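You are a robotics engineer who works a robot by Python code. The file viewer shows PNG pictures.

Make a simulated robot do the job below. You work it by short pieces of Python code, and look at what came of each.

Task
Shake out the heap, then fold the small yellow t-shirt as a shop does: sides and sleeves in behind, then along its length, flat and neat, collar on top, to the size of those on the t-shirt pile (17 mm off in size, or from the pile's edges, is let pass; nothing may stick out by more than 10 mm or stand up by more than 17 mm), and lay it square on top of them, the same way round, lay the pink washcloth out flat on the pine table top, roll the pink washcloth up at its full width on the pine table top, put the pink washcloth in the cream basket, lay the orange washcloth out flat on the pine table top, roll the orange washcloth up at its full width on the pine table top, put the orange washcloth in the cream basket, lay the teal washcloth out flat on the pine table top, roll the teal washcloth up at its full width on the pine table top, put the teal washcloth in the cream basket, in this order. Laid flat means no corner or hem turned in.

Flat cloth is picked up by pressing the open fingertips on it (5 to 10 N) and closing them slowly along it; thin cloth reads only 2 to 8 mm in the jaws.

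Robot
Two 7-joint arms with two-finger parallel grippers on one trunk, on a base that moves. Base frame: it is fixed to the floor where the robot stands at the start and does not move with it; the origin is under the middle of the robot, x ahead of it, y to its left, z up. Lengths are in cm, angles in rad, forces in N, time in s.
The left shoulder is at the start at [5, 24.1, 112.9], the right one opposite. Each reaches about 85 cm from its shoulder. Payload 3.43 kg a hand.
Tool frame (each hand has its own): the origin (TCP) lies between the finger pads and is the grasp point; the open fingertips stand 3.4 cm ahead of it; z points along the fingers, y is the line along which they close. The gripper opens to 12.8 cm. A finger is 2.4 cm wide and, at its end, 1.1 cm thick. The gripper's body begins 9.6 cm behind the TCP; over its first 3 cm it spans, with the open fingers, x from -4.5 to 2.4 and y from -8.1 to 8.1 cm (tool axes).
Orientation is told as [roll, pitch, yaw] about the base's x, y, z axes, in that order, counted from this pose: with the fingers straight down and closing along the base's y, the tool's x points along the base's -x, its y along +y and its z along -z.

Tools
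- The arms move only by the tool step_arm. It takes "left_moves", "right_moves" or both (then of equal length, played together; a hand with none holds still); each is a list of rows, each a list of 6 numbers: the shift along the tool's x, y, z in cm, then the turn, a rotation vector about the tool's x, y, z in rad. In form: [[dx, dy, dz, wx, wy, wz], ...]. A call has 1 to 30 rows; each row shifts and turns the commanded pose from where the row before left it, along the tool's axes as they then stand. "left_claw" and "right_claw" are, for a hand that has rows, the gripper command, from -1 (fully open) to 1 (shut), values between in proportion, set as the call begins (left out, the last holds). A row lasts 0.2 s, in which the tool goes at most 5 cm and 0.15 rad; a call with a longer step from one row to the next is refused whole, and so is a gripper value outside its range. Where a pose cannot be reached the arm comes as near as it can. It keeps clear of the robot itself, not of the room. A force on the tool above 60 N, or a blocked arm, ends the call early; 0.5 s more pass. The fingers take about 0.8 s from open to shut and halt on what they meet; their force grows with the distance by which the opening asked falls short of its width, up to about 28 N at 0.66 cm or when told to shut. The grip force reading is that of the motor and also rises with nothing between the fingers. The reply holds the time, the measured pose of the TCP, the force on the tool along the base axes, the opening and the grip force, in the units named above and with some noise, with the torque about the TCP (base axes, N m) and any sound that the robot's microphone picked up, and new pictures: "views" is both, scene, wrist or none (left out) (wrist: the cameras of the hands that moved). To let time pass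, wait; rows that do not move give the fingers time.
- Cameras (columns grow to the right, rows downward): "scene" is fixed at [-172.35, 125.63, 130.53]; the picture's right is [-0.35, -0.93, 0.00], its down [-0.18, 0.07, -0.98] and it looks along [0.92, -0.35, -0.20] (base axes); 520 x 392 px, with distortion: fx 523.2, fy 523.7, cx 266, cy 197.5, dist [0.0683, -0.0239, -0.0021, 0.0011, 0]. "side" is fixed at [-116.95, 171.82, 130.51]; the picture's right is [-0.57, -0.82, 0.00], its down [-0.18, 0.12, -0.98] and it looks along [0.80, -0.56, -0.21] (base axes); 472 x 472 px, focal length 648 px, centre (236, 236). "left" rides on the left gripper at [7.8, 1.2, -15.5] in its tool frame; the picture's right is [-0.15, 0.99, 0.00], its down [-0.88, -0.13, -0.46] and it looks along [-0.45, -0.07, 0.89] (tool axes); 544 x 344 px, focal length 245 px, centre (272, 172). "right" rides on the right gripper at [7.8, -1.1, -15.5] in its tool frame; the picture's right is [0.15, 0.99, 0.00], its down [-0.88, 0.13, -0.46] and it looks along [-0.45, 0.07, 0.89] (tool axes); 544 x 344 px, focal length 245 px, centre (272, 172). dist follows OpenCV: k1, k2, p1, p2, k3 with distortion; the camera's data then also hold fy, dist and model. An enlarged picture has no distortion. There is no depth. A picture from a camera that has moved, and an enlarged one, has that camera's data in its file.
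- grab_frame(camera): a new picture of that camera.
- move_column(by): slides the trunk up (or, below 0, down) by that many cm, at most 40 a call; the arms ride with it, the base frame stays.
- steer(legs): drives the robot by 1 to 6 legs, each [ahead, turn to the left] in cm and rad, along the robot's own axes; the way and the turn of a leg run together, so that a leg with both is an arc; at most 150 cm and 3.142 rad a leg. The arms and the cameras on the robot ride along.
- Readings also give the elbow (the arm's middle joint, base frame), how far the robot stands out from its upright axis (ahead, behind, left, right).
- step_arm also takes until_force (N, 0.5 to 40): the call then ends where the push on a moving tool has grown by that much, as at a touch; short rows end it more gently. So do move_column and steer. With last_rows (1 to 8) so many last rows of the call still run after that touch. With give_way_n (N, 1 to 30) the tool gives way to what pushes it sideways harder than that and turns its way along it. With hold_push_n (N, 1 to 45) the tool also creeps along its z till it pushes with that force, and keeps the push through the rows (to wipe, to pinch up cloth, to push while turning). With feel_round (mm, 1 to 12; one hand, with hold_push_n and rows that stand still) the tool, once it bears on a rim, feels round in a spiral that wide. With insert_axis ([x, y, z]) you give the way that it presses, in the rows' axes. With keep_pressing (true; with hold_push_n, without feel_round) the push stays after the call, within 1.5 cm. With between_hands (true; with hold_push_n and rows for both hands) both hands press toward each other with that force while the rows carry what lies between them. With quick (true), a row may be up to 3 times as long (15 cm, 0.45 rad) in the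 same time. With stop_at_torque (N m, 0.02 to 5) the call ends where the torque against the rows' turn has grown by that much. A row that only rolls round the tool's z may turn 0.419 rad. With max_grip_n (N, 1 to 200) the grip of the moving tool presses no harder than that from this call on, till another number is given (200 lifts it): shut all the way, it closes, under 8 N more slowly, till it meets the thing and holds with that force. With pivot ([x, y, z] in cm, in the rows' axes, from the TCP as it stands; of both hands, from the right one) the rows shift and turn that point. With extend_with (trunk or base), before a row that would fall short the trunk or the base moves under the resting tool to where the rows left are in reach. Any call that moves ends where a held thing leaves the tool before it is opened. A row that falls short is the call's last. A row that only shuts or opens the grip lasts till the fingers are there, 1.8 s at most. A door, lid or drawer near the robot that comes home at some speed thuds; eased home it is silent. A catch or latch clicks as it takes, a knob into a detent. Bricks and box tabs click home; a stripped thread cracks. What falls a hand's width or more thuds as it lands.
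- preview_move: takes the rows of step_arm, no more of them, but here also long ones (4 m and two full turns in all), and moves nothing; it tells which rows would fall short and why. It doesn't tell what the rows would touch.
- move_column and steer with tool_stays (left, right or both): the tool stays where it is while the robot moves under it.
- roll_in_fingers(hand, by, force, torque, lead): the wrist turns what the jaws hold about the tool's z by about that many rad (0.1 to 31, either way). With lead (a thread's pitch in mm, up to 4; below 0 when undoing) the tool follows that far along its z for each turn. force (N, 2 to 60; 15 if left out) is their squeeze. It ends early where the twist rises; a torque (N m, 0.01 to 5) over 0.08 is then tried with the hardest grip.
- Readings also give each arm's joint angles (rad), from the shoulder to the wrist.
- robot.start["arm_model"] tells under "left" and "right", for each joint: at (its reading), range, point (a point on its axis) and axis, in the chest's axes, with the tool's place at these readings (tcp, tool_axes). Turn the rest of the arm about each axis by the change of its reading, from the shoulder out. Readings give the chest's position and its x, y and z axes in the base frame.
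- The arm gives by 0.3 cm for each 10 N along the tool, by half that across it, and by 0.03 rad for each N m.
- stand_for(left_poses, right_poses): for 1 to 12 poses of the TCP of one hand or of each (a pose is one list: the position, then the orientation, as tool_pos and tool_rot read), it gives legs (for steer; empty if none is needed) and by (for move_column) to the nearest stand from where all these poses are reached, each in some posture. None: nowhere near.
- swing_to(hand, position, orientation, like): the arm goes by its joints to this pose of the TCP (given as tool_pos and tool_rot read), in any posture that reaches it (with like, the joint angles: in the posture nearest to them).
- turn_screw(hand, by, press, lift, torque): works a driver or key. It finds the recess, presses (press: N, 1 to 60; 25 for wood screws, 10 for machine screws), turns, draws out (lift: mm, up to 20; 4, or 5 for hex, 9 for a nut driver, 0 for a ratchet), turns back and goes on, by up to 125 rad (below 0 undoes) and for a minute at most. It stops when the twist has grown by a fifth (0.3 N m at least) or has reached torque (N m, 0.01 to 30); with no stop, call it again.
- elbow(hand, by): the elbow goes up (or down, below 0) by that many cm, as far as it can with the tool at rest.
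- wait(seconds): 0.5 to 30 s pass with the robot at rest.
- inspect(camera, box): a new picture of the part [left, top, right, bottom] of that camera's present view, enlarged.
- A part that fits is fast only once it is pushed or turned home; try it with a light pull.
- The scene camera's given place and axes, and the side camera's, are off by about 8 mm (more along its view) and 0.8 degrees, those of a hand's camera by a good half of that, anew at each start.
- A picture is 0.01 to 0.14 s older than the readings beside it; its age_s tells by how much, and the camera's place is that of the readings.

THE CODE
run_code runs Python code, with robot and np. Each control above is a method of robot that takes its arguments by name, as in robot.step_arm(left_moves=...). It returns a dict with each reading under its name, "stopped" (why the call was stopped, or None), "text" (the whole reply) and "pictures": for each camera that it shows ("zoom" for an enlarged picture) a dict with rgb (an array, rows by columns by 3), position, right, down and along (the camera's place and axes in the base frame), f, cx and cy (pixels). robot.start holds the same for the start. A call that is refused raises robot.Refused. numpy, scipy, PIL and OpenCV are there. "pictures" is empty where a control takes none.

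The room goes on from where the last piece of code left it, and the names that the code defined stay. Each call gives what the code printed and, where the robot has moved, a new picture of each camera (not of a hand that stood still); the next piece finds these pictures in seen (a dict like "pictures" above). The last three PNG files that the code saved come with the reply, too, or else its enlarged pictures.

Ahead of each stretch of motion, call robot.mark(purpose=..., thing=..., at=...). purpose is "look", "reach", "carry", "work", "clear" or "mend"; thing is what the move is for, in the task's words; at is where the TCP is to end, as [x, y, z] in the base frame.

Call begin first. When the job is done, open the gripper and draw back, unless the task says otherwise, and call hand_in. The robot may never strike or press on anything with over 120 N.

Request:
begin()

```text
The code runs in /workdir/runs/start0.
time_s: 0.0
left_tool_pos: [48.77, 12.49, 104.62]
left_tool_rot: [0.0, -0.002, 0.002]
left_ft_force: [0.0, 0.0, 0.0]
left_wrist_torque: [0.0, 0.0, 0.0]
left_finger_gap: 12.81
left_gripper_force: 0.0
left_joint angles: [1.918, 0.48, -1.585, 1.478, -1.276, 1.742, -2.119]
left_elbow: [31.7, 36.6, 122.5]
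right_tool_pos: [34.22, -14.78, 106.71]
right_tool_rot: [0.002, 0.002, -0.004]
right_ft_force: [0.0, 0.0, 0.0]
right_wrist_torque: [0.0, 0.0, 0.0]
right_finger_gap: 12.81
right_gripper_force: 0.0
right_joint angles: [1.689, 0.648, -1.084, 2.042, -1.204, 2.011, -1.637]
right_elbow: [30.5, -41.4, 116.8]
trunk travel left (down, up): [-30.0, 10.1]
robot x, y, heading: [0.21, -0.31, 0.001]
stands out: [53.0, 28.0, 43.0, 48.0]
chest position: [0.0, 0.0, 112.87]
chest axes: [[1.0, 0.0, 0.0], [0.0, 1.0, 0.0], [0.0, 0.0, 1.0]]
at 0 s; pictures: scene, right, left, side
```

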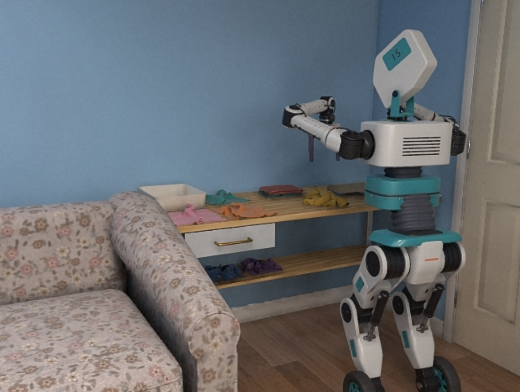

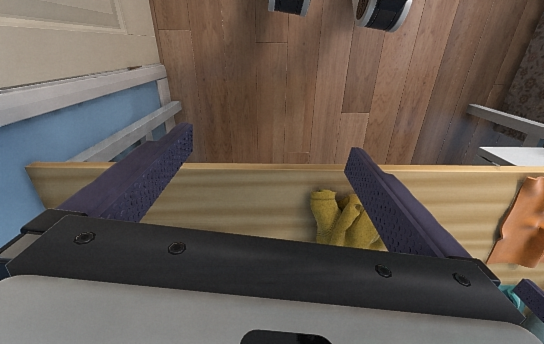

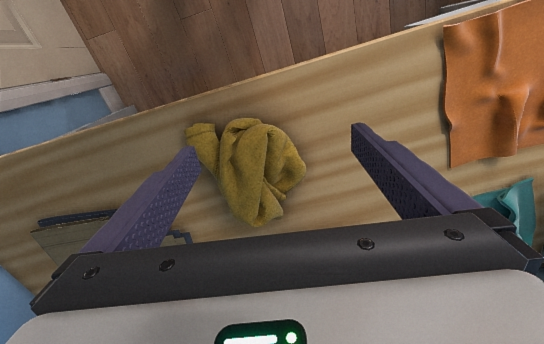

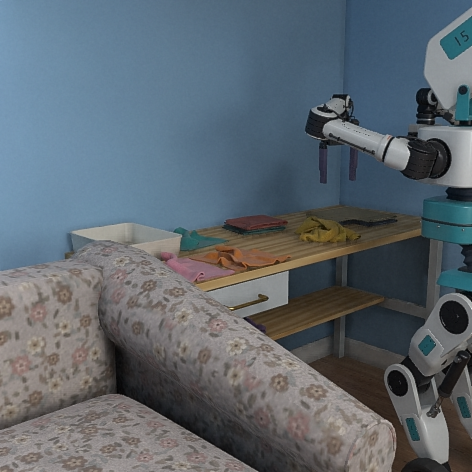

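```python
import numpy as np, cv2, json
from PIL import Image
print(robot.start.keys())
for k,v in robot.start['pictures'].items():
    print(k,{a:(b if a!='rgb' else b.shape) for a,b in v.items()})
print(robot.start['arm_model'])
r1=robot.inspect(camera='side',box=[210,190,430,280])
r2=robot.inspect(camera='side',box=[60,200,300,310])
r3=robot.inspect(camera='scene',box=[130,160,390,260])
for i,r in enumerate([r1,r2,r3]):
    p=r['pictures']['zoom']; print({a:(b if a!='rgb' else b.shape) for a,b in p.items()})
```

```text
dict_keys(['stopped', 'text', 'time_s', 'left_tool_pos', 'left_tool_rot', 'left_ft_force', 'left_wrist_torque', 'left_finger_gap', 'left_gripper_force', 'left_joint angles', 'left_elbow', 'right_tool_pos', 'right_tool_rot', 'right_ft_force', 'right_wrist_torque', 'right_finger_gap', 'right_gripper_force', 'right_joint angles', 'right_elbow', 'trunk travel left (down, up)', 'robot x, y, heading', 'stands out', 'chest position', 'chest axes', 'pictures', 'arm_model'])
scene {'position': array([-172.35,  125.63,  130.53]), 'right': array([-0.3549, -0.9349,  0.    ]), 'down': array([-0.1831,  0.0695, -0.9806]), 'along': array([ 0.9168, -0.3481, -0.1959]), 'f': 523.2, 'cx': 266.0, 'cy': 197.5, 'fy': 523.7, 'dist': array([ 0.0683, -0.0239, -0.0021,  0.0011,  0.    ]), 'model': 'radial', 'age_s': 0.052, 'rgb': (392, 520, 3)}
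right {'position': array([ 26.5 , -15.97, 122.35]), 'right': array([-0.1451,  0.9894,  0.0015]), 'down': array([0.8812, 0.1286, 0.4547]), 'along': array([ 0.4498,  0.0673, -0.8906]), 'f': 244.7, 'cx': 272.0, 'cy': 172.0, 'age_s': 0.024, 'rgb': (344, 544, 3)}
left {'position': array([ 40.97,  13.69, 120.13]), 'right': array([ 1.435e-01,  9.897e-01, -1.000e-04]), 'down': array([ 0.8802, -0.1275,  0.4572]), 'along': array([ 0.4524, -0.0656, -0.8894]), 'f': 244.7, 'cx': 272.0, 'cy': 172.0, 'age_s': 0.028, 'rgb': (344, 544, 3)}
side {'position': array([-116.95,  171.82,  130.51]), 'right': array([-0.5744, -0.8186,  0.    ]), 'down': array([-0.1757,  0.1233, -0.9767]), 'along': array([ 0.7995, -0.561 , -0.2146]), 'f': 648.4, 'cx': 236.0, 'cy': 236.0, 'age_s': 0.034, 'rgb': (472, 472, 3)}
{'left': {'at': [1.91794, 0.47962, -1.58493, 1.47882, -1.27618, 1.74114, -2.11813], 'range': [[-1.15192, 2.96706], [-0.40143, 2.56563], [-2.56563, 2.56563], [0.03491, 2.51327], [-2.86234, 2.86234], [-2.00713, 2.00713], [-3.00197, 3.00197]], 'point': [[5.0, 17.67, 0.0], [5.0, 24.11, 0.0], [12.76, 28.41, 2.81], [31.74, 36.64, 9.64], [38.25, 29.65, 11.86], [48.72, 12.5, 15.34], [48.73, 12.49, 9.84]], 'axis': [[0.0, -1.0, 0.0], [-0.3402, 0.0, 0.9404], [-0.8343, -0.4614, -0.3018], [0.334, 0.0126, -0.9425], [-0.5134, 0.841, -0.1707], [0.8534, 0.5212, 0.0013], [-0.0018, 0.0004, 1.0]], 'slides': [False, False, False, False, False, False, False], 'tcp': [48.77, 12.49, -8.26], 'tool_axes': [[-1.0, -0.001, -0.0018], [-0.001, 1.0, -0.0004], [0.0018, -0.0004, -1.0]]}, 'right': {'at': [1.68878, 0.64839, -1.08385, 2.04186, -1.2041, 2.01149, -1.63782], 'range': [[-1.15192, 2.96706], [-0.40143, 2.56563], [-2.56563, 2.56563], [0.03491, 2.51327], [-2.86234, 2.86234], [-2.00713, 2.00713], [-3.00197, 3.00197]], 'point':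 [[5.0, -17.68, 0.0], [5.0, -24.12, 0.0], [12.36, -29.73, 0.87], [30.49, -41.43, 3.97], [32.94, -33.21, 8.72], [34.25, -14.81, 17.44], [34.24, -14.81, 11.94]], 'axis': [[0.0, -1.0, 0.0], [0.1178, 0.0, -0.993], [0.7915, -0.6039, 0.0939], [-0.3847, -0.373, 0.8443], [0.064, 0.9017, 0.4275], [-0.9975, 0.0702, 0.0011], [-0.0011, 0.0012, -1.0]], 'slides': [False, False, False, False, False, False, False], 'tcp': [34.22, -14.78, -6.16], 'tool_axes': [[-1.0, 0.0032, 0.0011], [0.0032, 1.0, 0.0012], [-0.0011, 0.0012, -1.0]]}}
{'position': array([-116.95,  171.82,  130.51]), 'right': array([-0.5744, -0.8186,  0.    ]), 'down': array([-0.1757,  0.1233, -0.9767]), 'along': array([ 0.7995, -0.561 , -0.2146]), 'f': 1391.1, 'cx': 55.8, 'cy': 238.1, 'age_s': 0.034, 'rgb': (472, 472, 3)}
{'position': array([-116.95,  171.82,  130.51]), 'right': array([-0.5744, -0.8186,  0.    ]), 'down': array([-0.1757,  0.1233, -0.9767]), 'along': array([ 0.7995, -0.561 , -0.2146]), 'f': 1275.2, 'cx': 346.1, 'cy': 198.6, 'age_s': 0.034, 'rgb': (472, 472, 3)}
{'position': array([-172.35,  125.63,  130.53]), 'right': array([-0.3549, -0.9349,  0.    ]), 'down': array([-0.1831,  0.0695, -0.9806]), 'along': array([ 0.9168, -0.3481, -0.1959]), 'f': 1050.4, 'cx': 272.0, 'cy': 170.6, 'age_s': 0.052, 'rgb': (392, 520, 3)}
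at 0 s; pictures: 002_zoom.png, 003_zoom.png, 004_zoom.png
```

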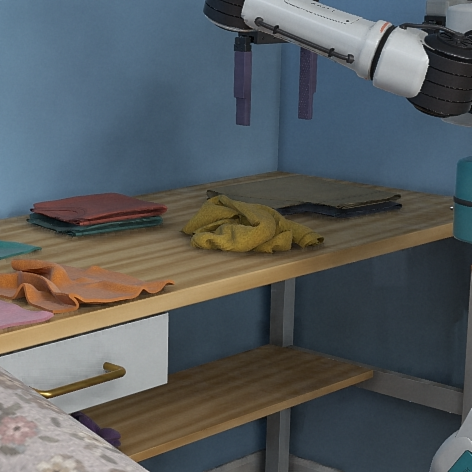

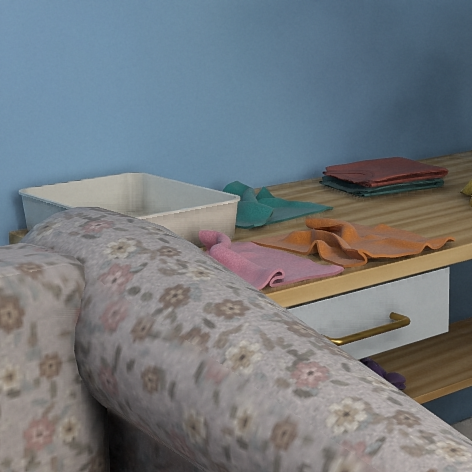

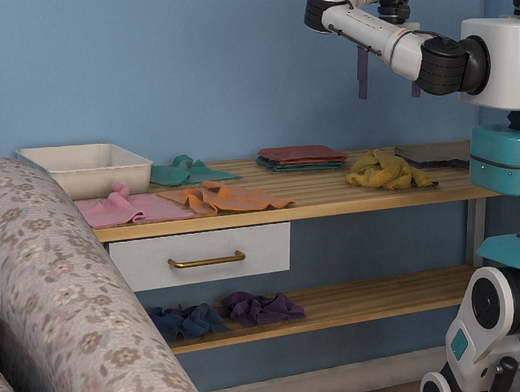

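```python
def ray(p,u,v):
    if 'dist' in p and p.get('dist') is not None:
        K=np.array([[p['f'],0,p['cx']],[0,p.get('fy',p['f']),p['cy']],[0,0,1]])
        xy=cv2.undistortPoints(np.array([[[u,v]]],float),K,np.array(p['dist']))[0,0]
    else:
        xy=np.array([(u-p['cx'])/p['f'],(v-p['cy'])/p['f']])
    d=np.array(p['along'])+xy[0]*np.array(p['right'])+xy[1]*np.array(p['down'])
    return np.array(p['position'],float),d/np.linalg.norm(d)
def onz(p,u,v,z):
    o,d=ray(p,u,v); return o+d*(z-o[2])/d[2]
def proj(p,X):
    X=np.atleast_2d(np.array(X,float))-np.array(p['position'])
    c=np.stack([X@p['right'],X@p['down'],X@p['along']],1)
    x=c[:,0]/c[:,2];y=c[:,1]/c[:,2]
    if 'dist' in p and p.get('dist') is not None:
        k1,k2,p1,p2,k3=p['dist'];r2=x*x+y*y
        rad=1+k1*r2+k2*r2*r2+k3*r2**3
        x,y=x*rad+2*p1*x*y+p2*(r2+2*x*x), y*rad+p1*(r2+2*y*y)+2*p2*x*y
    return np.stack([p['cx']+p['f']*x,p['cy']+p.get('fy',p['f'])*y],1)
def tri(obs):
    A=np.zeros((3,3));b=np.zeros(3)
    for p,u,v in obs:
        o,d=ray(p,u,v);M=np.eye(3)-np.outer(d,d);A+=M;b+=M@o
    X=np.linalg.solve(A,b)
    return X,[np.round(proj(p,X)[0]-[u,v],1) for p,u,v in obs]
def save(p,name,s=2):
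    im=p['rgb'] if isinstance(p,dict) else p
    Image.fromarray(im.astype(np.uint8)).resize((im.shape[1]*s,im.shape[0]*s),Image.LANCZOS).save(name)
S0=robot.start['pictures']
a=robot.inspect(camera='side',box=[320,190,430,250])['pictures']['zoom']
b=robot.inspect(camera='side',box=[205,200,305,250])['pictures']['zoom']
save(a,'a.png');save(b,'b.png');save(S0['left'],'c.png',3)
```

```text
at 0 s; pictures: a.png, b.png, c.png
```

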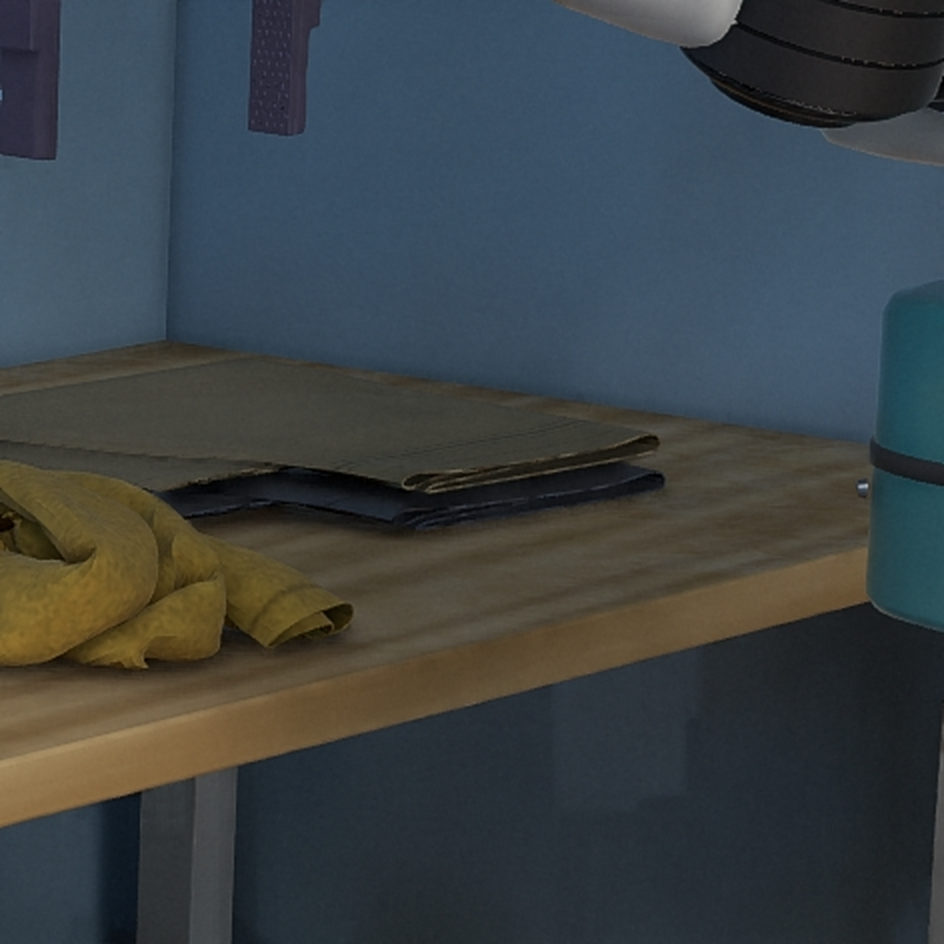

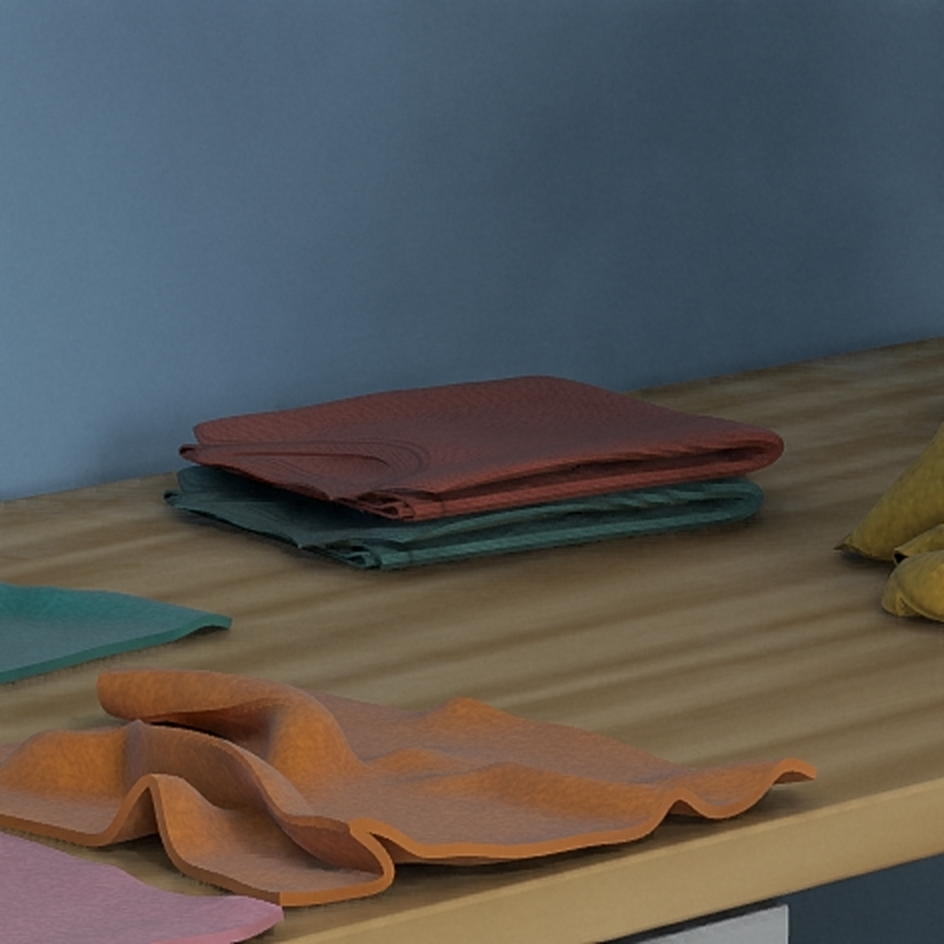

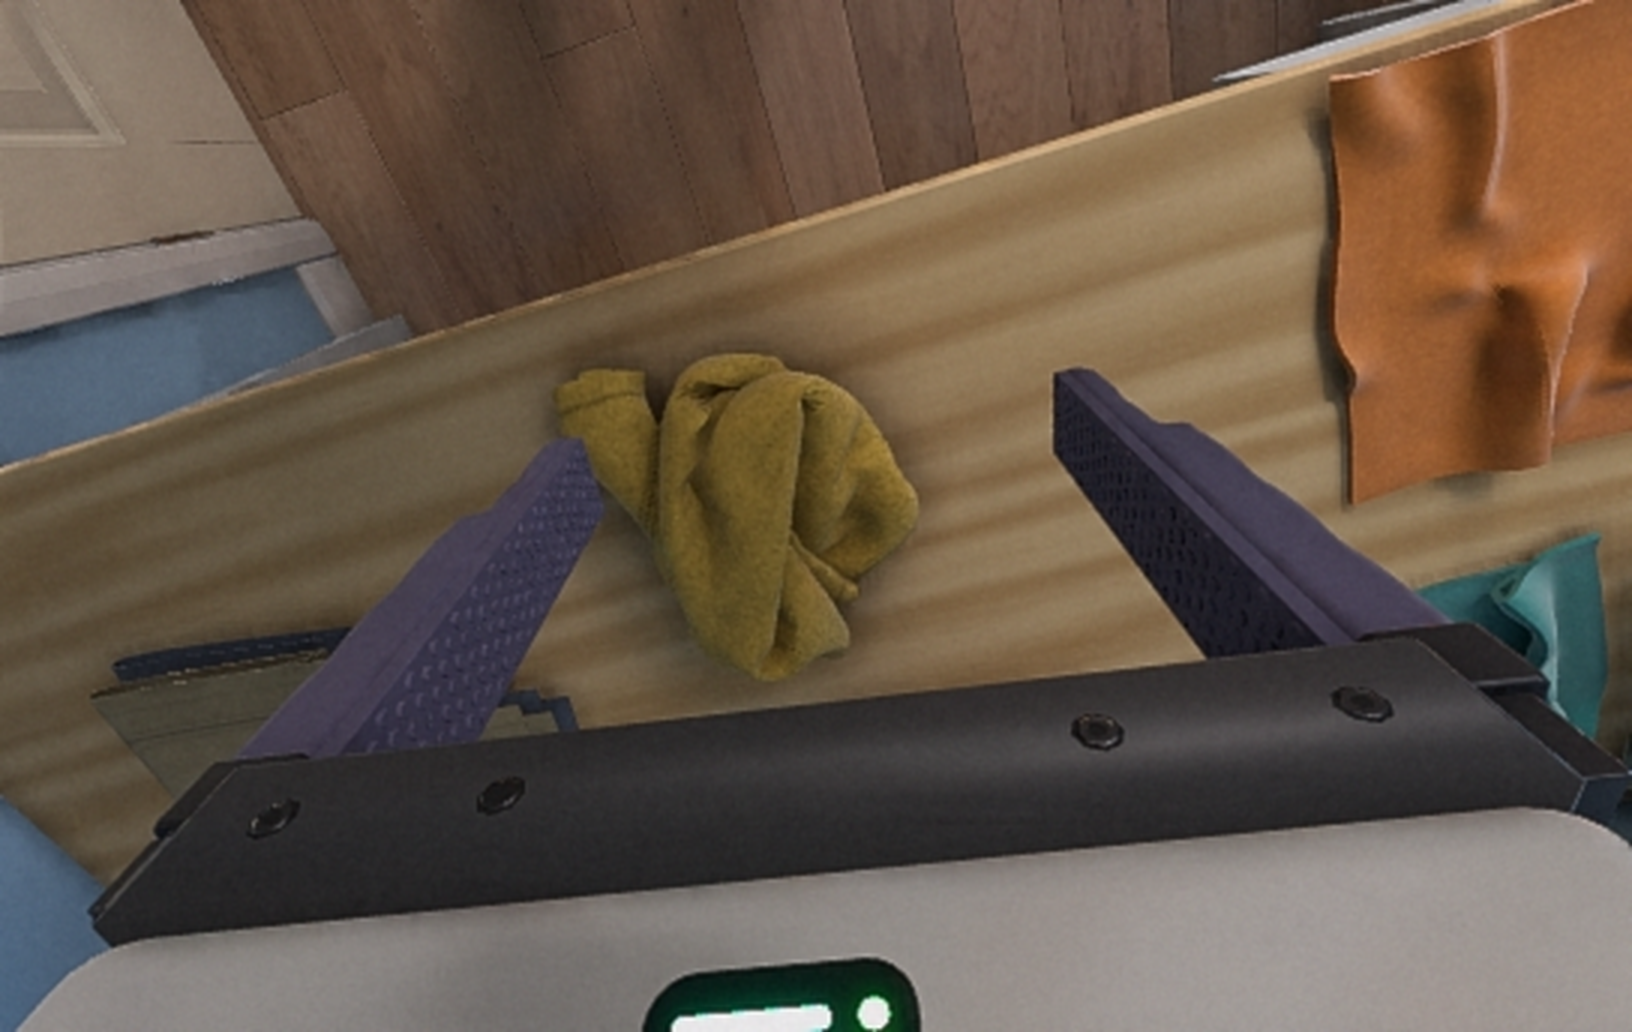

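```python
L=S0['left'];R=S0['right']
print(tri([(L,1331/3,76/3),(b,815/2,770/2),(R,527,178)]))
print(tri([(L,1599/3,535/3),(b,230/2,622/2)]))
print(tri([(L,1352/3,502/3),(R,487,263)]))
print(tri([(L,92/3,692/3),(a,658/2,440/2)]))
print(tri([(L,560/3,385/3),(a,352/2,612/2),(R,311,192)]))
```

```text
(array([41.96460218, 38.60655089, 78.57405211]), [array([-2.,  1.]), array([-5.8, -5.4]), array([-0.1, -2.3])])
(array([63.54294603, 50.37578716, 83.73591022]), [array([-20.1, -15.2]), array([-27.3, -36.9])])
(array([66.34515815, 44.52675556, 78.09959599]), [array([-0.2,  0.4]), array([ 0.2, -0.3])])
(array([ 68.69683913, -43.27235488,  78.70848349]), [array([-0., -0.]), array([ 0.1, -0.1])])
(array([51.82271295, -3.66910325, 77.95418992]), [array([-2.4,  1.4]), array([-5.2, -0.8]), array([ 0.9, -2.5])])
at 0 s; pictures: none, as the robot has not moved
```

```python
from PIL import ImageDraw
def top(p,x0,x1,y0,y1,z,s=10,grid=5,name=None):
    # image: up = +x, left = +y
    H=int((x1-x0)*s);W=int((y1-y0)*s)
    xs=x1-(np.arange(H)+.5)/s; ys=y1-(np.arange(W)+.5)/s
    X,Y=np.meshgrid(xs,ys,indexing='ij')
    P=np.stack([X.ravel(),Y.ravel(),np.full(X.size,z)],1)
    uv=proj(p,P).astype(np.float32)
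    dep=(P-np.array(p['position']))@p['along']; uv[dep<1]=-10
    im=cv2.remap(p['rgb'].astype(np.uint8),uv[:,0].reshape(H,W),uv[:,1].reshape(H,W),cv2.INTER_CUBIC)
    raw=im.copy()
    if name:
        I=Image.fromarray(im);d=ImageDraw.Draw(I,'RGBA')
        if grid:
            for x in range(int(np.ceil(x0/grid))*grid,int(x1)+1,grid):
                d.line([(0,(x1-x)*s),(W,(x1-x)*s)],fill=(255,255,255,60));d.text((2,(x1-x)*s-11),str(x),fill=(255,255,0))
            for y in range(int(np.ceil(y0/grid))*grid,int(y1)+1,grid):
                d.line([((y1-y)*s,0),((y1-y)*s,H)],fill=(255,255,255,60));d.text(((y1-y)*s+2,2),str(y),fill=(0,255,255))
        I.save(name)
    return raw
sd=robot.inspect(camera='side',box=[60,170,430,310])['pictures']['zoom']
top(S0['side'],30,110,-65,110,77,s=8,name='a.png',grid=10)
top(L,30,110,-65,110,77,s=8,name='b.png',grid=10)
top(R,30,110,-65,110,77,s=8,name='c.png',grid=10);
```

```text
at 0 s; pictures: a.png, b.png, c.png
```

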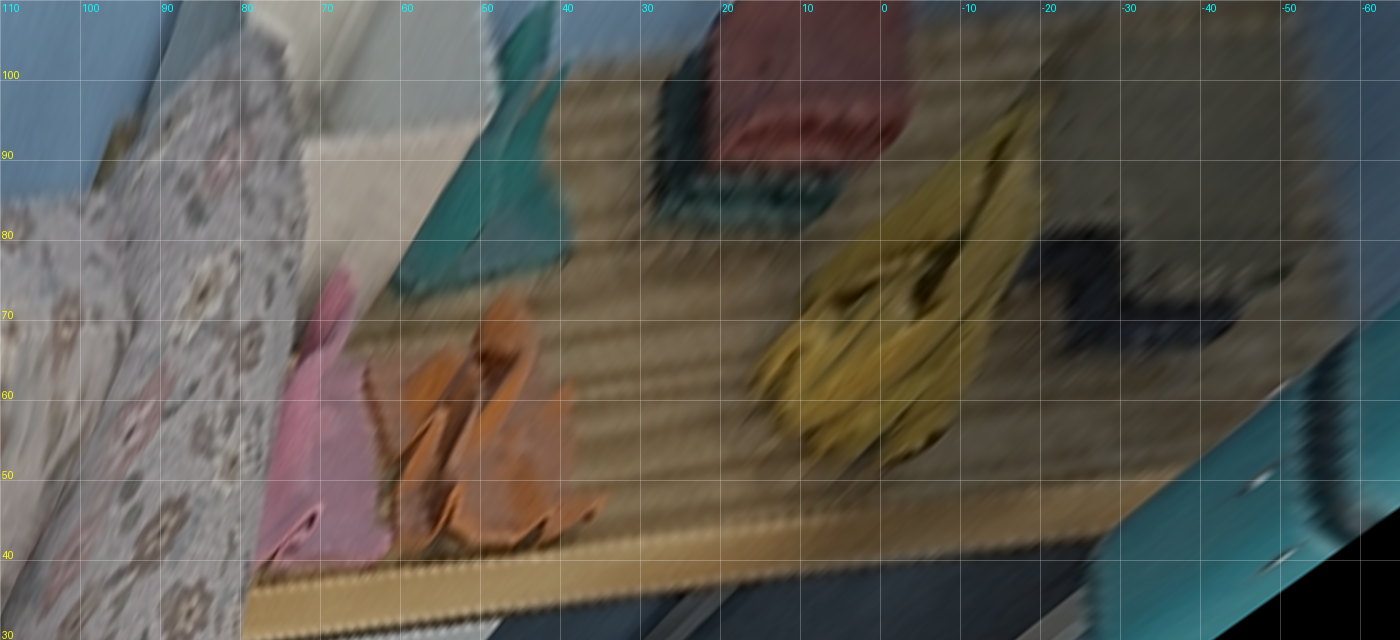

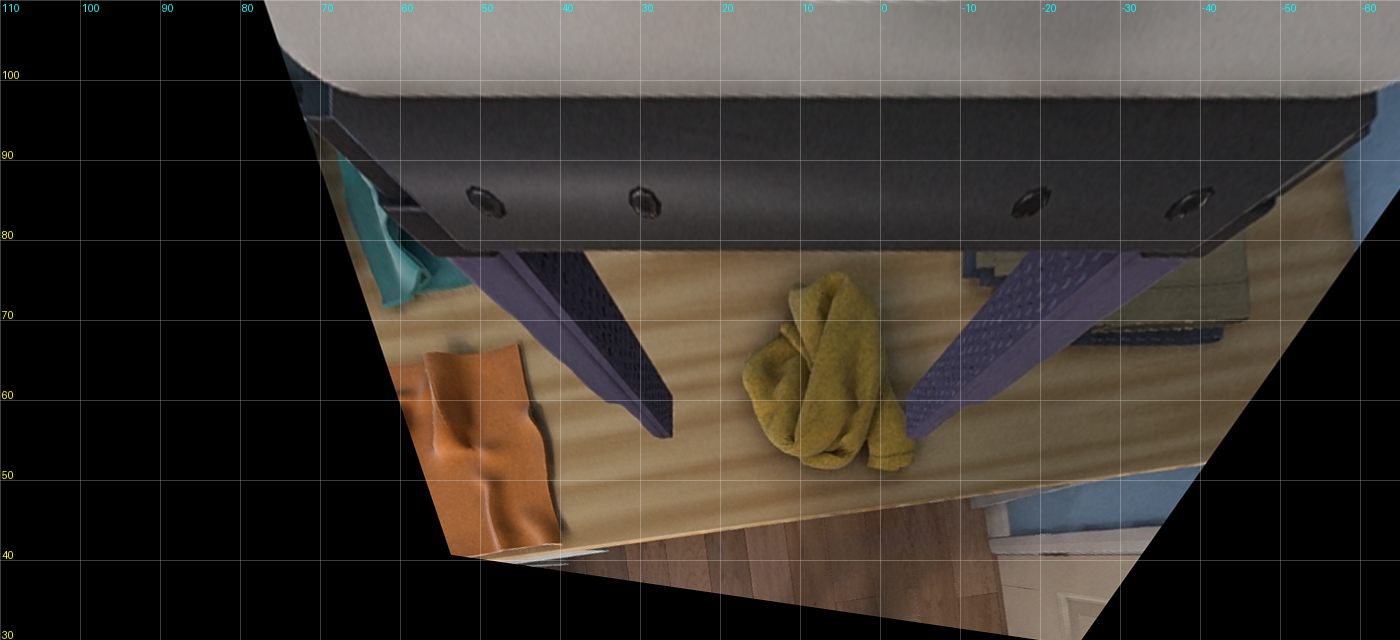

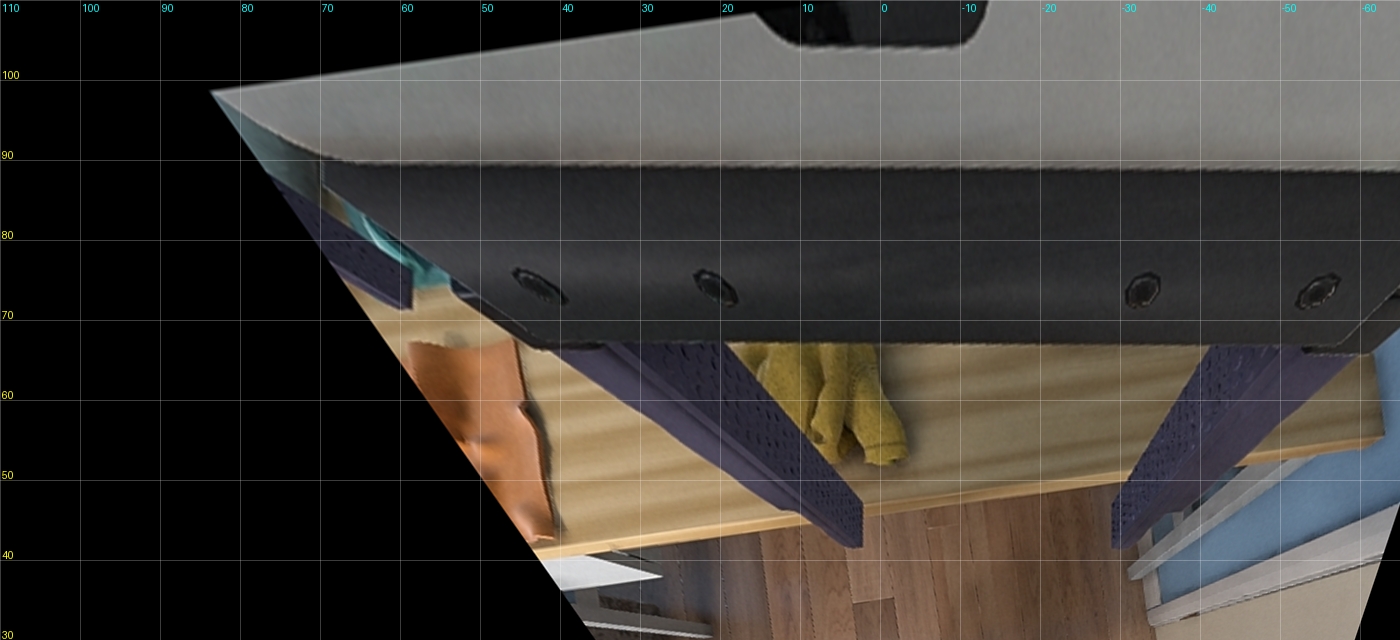

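```python
import time
a=robot.inspect(camera='side',box=[272,172,472,472])['pictures']['zoom']
b=robot.inspect(camera='scene',box=[240,170,480,392])['pictures']['zoom']
save(a,'a.png');save(b,'b.png');save(R,'c.png',3)
```

```text
at 0 s; pictures: a.png, b.png, c.png
```

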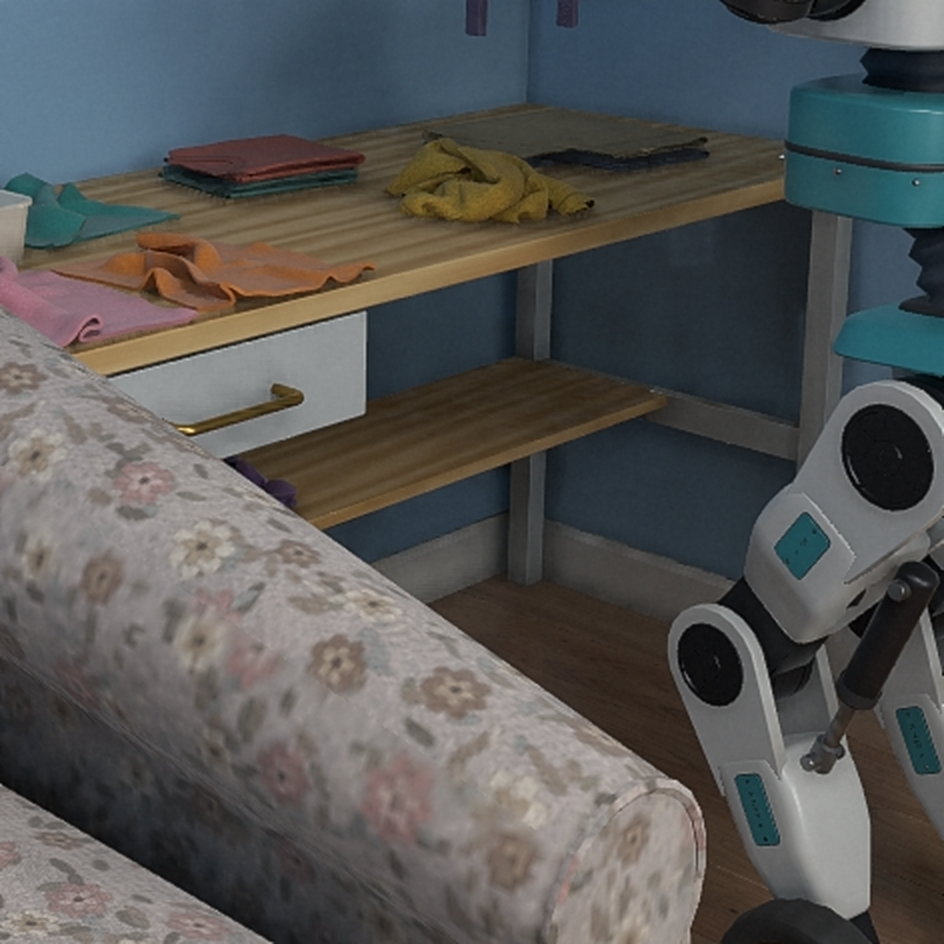

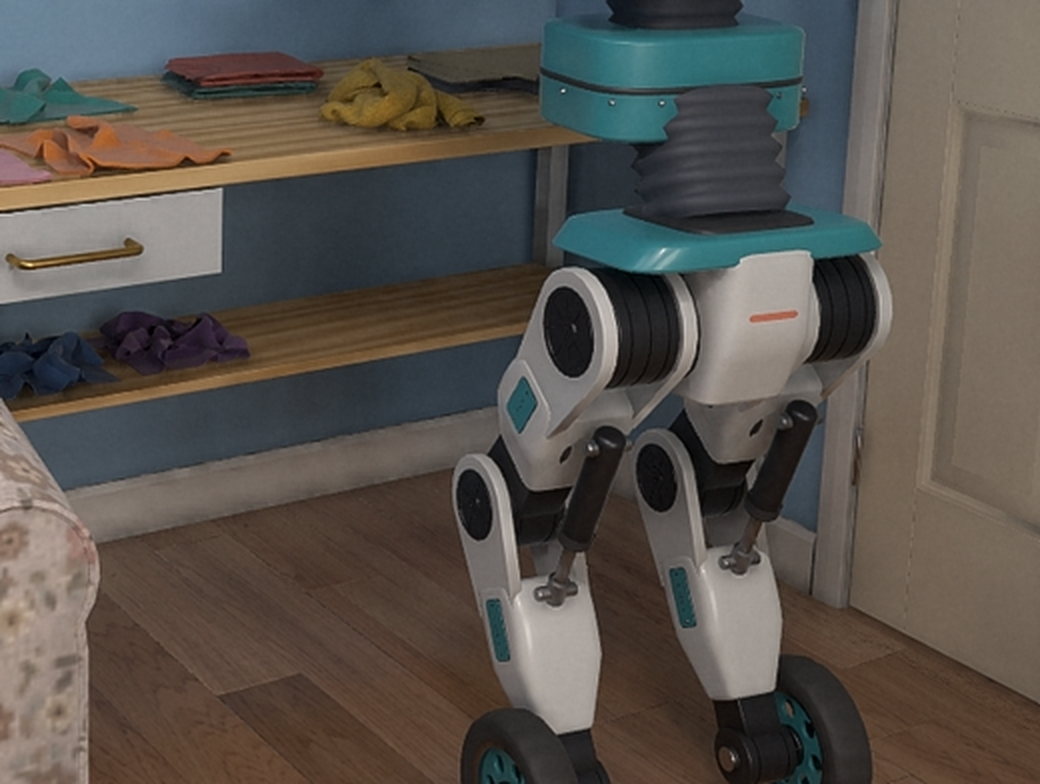

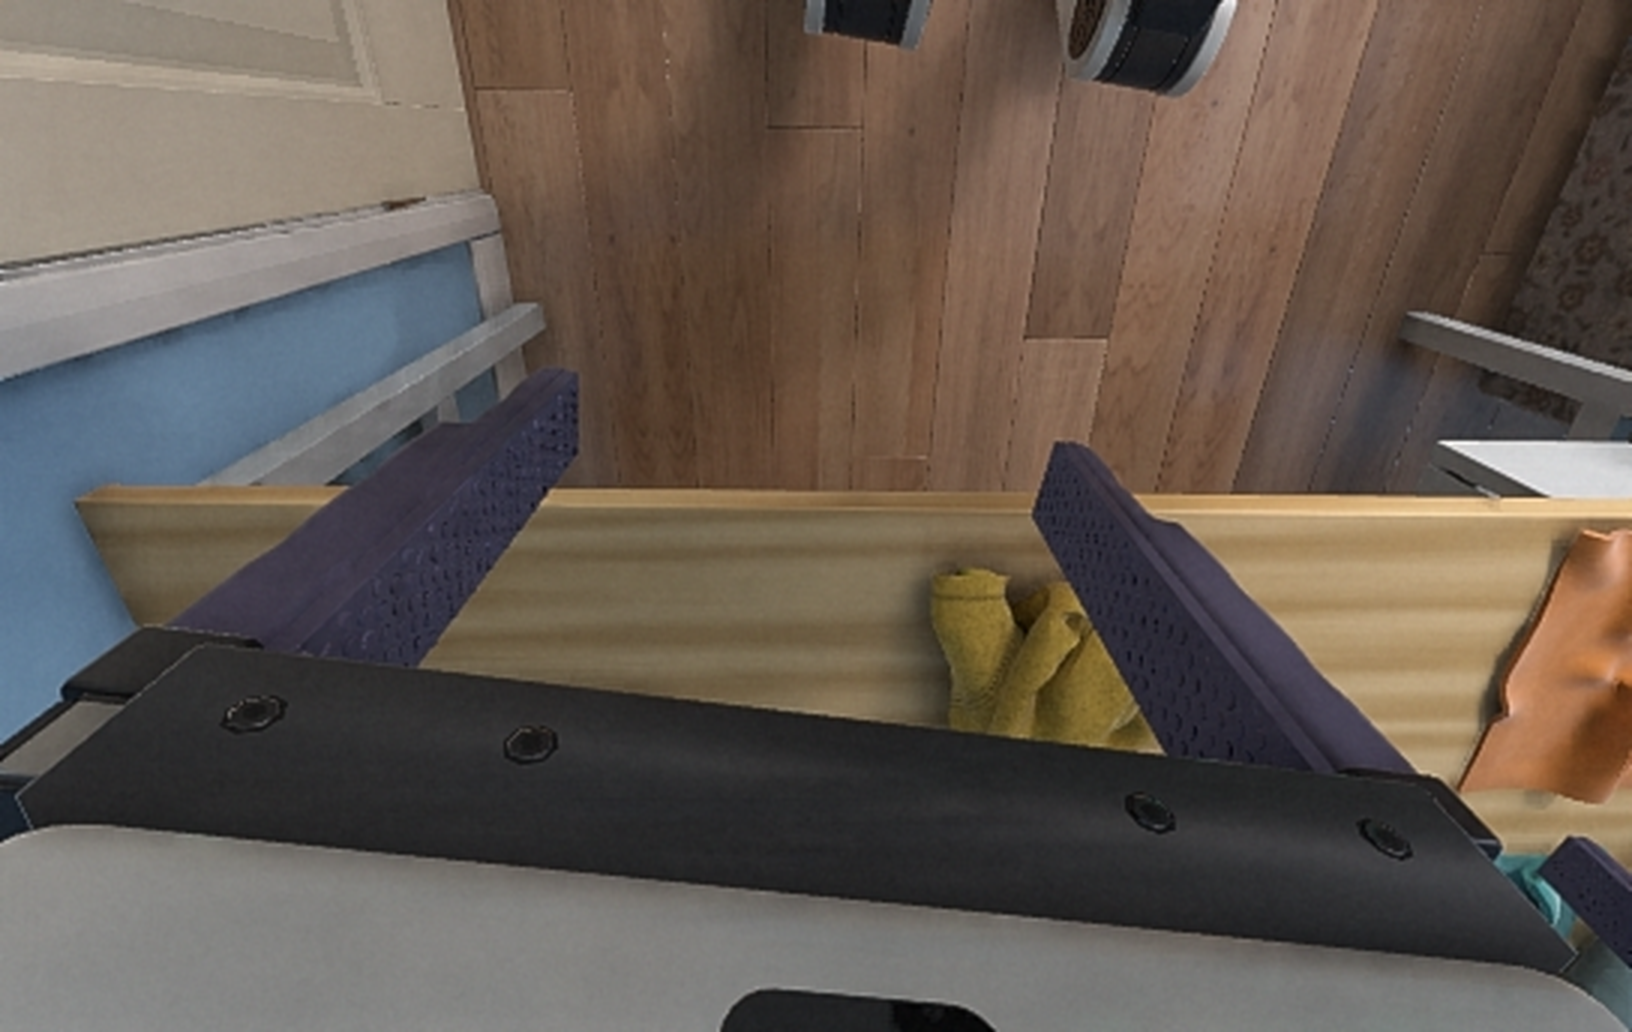

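```python
print(tri([(a,710/2,662/2),(b,473/2,503/2)]), tri([(a,838/2,171/2),(b,557/2,91/2)]),tri([(a,665/2,398/2),(b,600/2,290/2)]))
robot.mark(purpose='reach',thing='yellow t-shirt heap',at=[66,21,104.6])
r=robot.steer(legs=[[10,0.42],[10,-0.29]])
print(r['text'])
```

```text
(array([ 9.62946552, 20.47840907, 40.51475384]), [array([-0.1,  3.1]), array([ 0.5, -2.6])]) (array([ 1.33143958, 16.41328837, 91.78200993]), [array([-0.1,  3.8]), array([ 0.3, -3.2])]) (array([ 63.80818902, -31.96056926,  44.85422989]), [array([0. , 0.2]), array([ 0.1, -0.2])])
time_s: 3.2
left_tool_pos: [66.03, 23.59, 104.62]
left_tool_rot: [0.0, -0.002, 0.131]
left_ft_force: [-0.6, -1.0, -0.5]
left_wrist_torque: [0.16, -0.09, 0.18]
left_finger_gap: 12.81
left_gripper_force: 0.0
left_joint angles: [1.916, 0.48, -1.583, 1.478, -1.278, 1.742, -2.119]
left_elbow: [46.0, 45.3, 122.5]
right_tool_pos: [55.19, -5.38, 106.72]
right_tool_rot: [0.002, 0.002, 0.127]
right_ft_force: [0.3, 1.5, 0.5]
right_wrist_torque: [-0.23, 0.04, -0.07]
right_finger_gap: 12.81
right_gripper_force: 0.0
right_joint angles: [1.688, 0.648, -1.084, 2.04, -1.204, 2.012, -1.639]
right_elbow: [54.9, -32.3, 116.8]
trunk travel left (down, up): [-30.0, 10.1]
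robot x, y, heading: [19.38, 4.91, 0.133]
stands out: [53.0, 28.0, 43.0, 48.0]
chest position: [19.3, 4.83, 112.87]
chest axes: [[0.9915, 0.13, -0.0001], [-0.13, 0.9915, 0.0], [0.0001, 0.0, 1.0]]
at 3 s; pictures: scene, right, left, side
```

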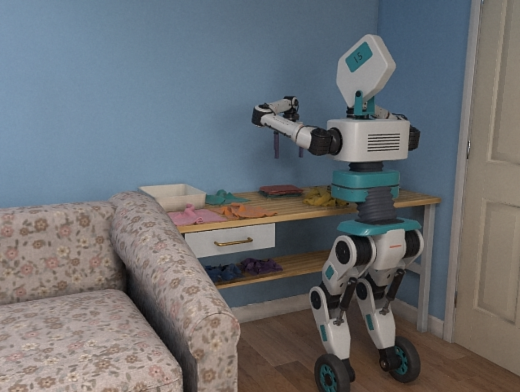

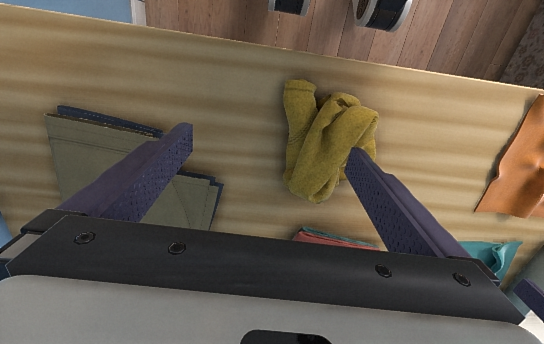

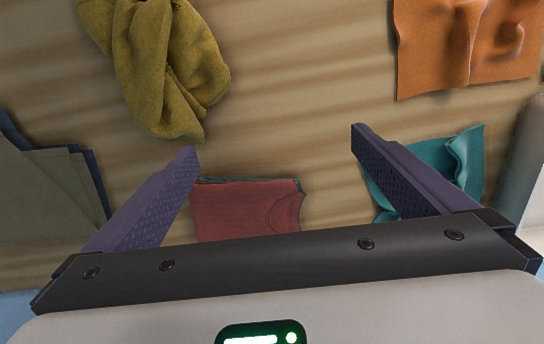

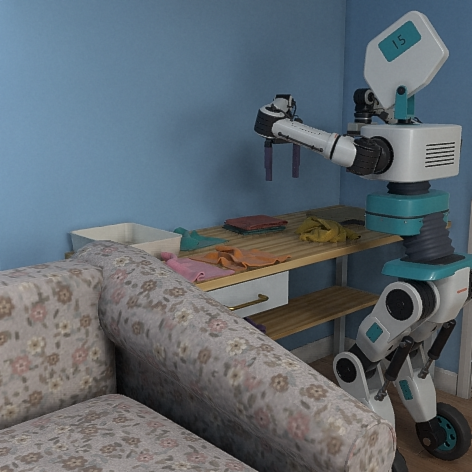

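```python
from scipy.spatial.transform import Rotation as Rot
TH=0.13
RT=Rot.from_euler('z',TH).as_matrix()   # table->base
def toT(X): return np.array(X,float)@RT
def toB(X): return np.array(X,float)@RT.T
def camT(p):
    q=dict(p)
    for k in ['position','right','down','along']: q[k]=toT(p[k])
    return q
def zoom(cam,box): return camT(robot.inspect(camera=cam,box=[int(x) for x in box])['pictures']['zoom'])
def grab(cam): return camT(robot.grab_frame(camera=cam)['pictures'][cam])
S1={k:camT(v) for k,v in seen.items()}
S0T={k:camT(v) for k,v in S0.items()}
zR=zoom('right',[260,65,410,215]); zL=zoom('left',[60,0,250,150]); zP=zoom('left',[175,160,325,255])
save(zR,'a.png',3);save(zL,'b.png',3);save(zP,'c.png',3)
```

```text
at 3 s; pictures: a.png, b.png, c.png
```

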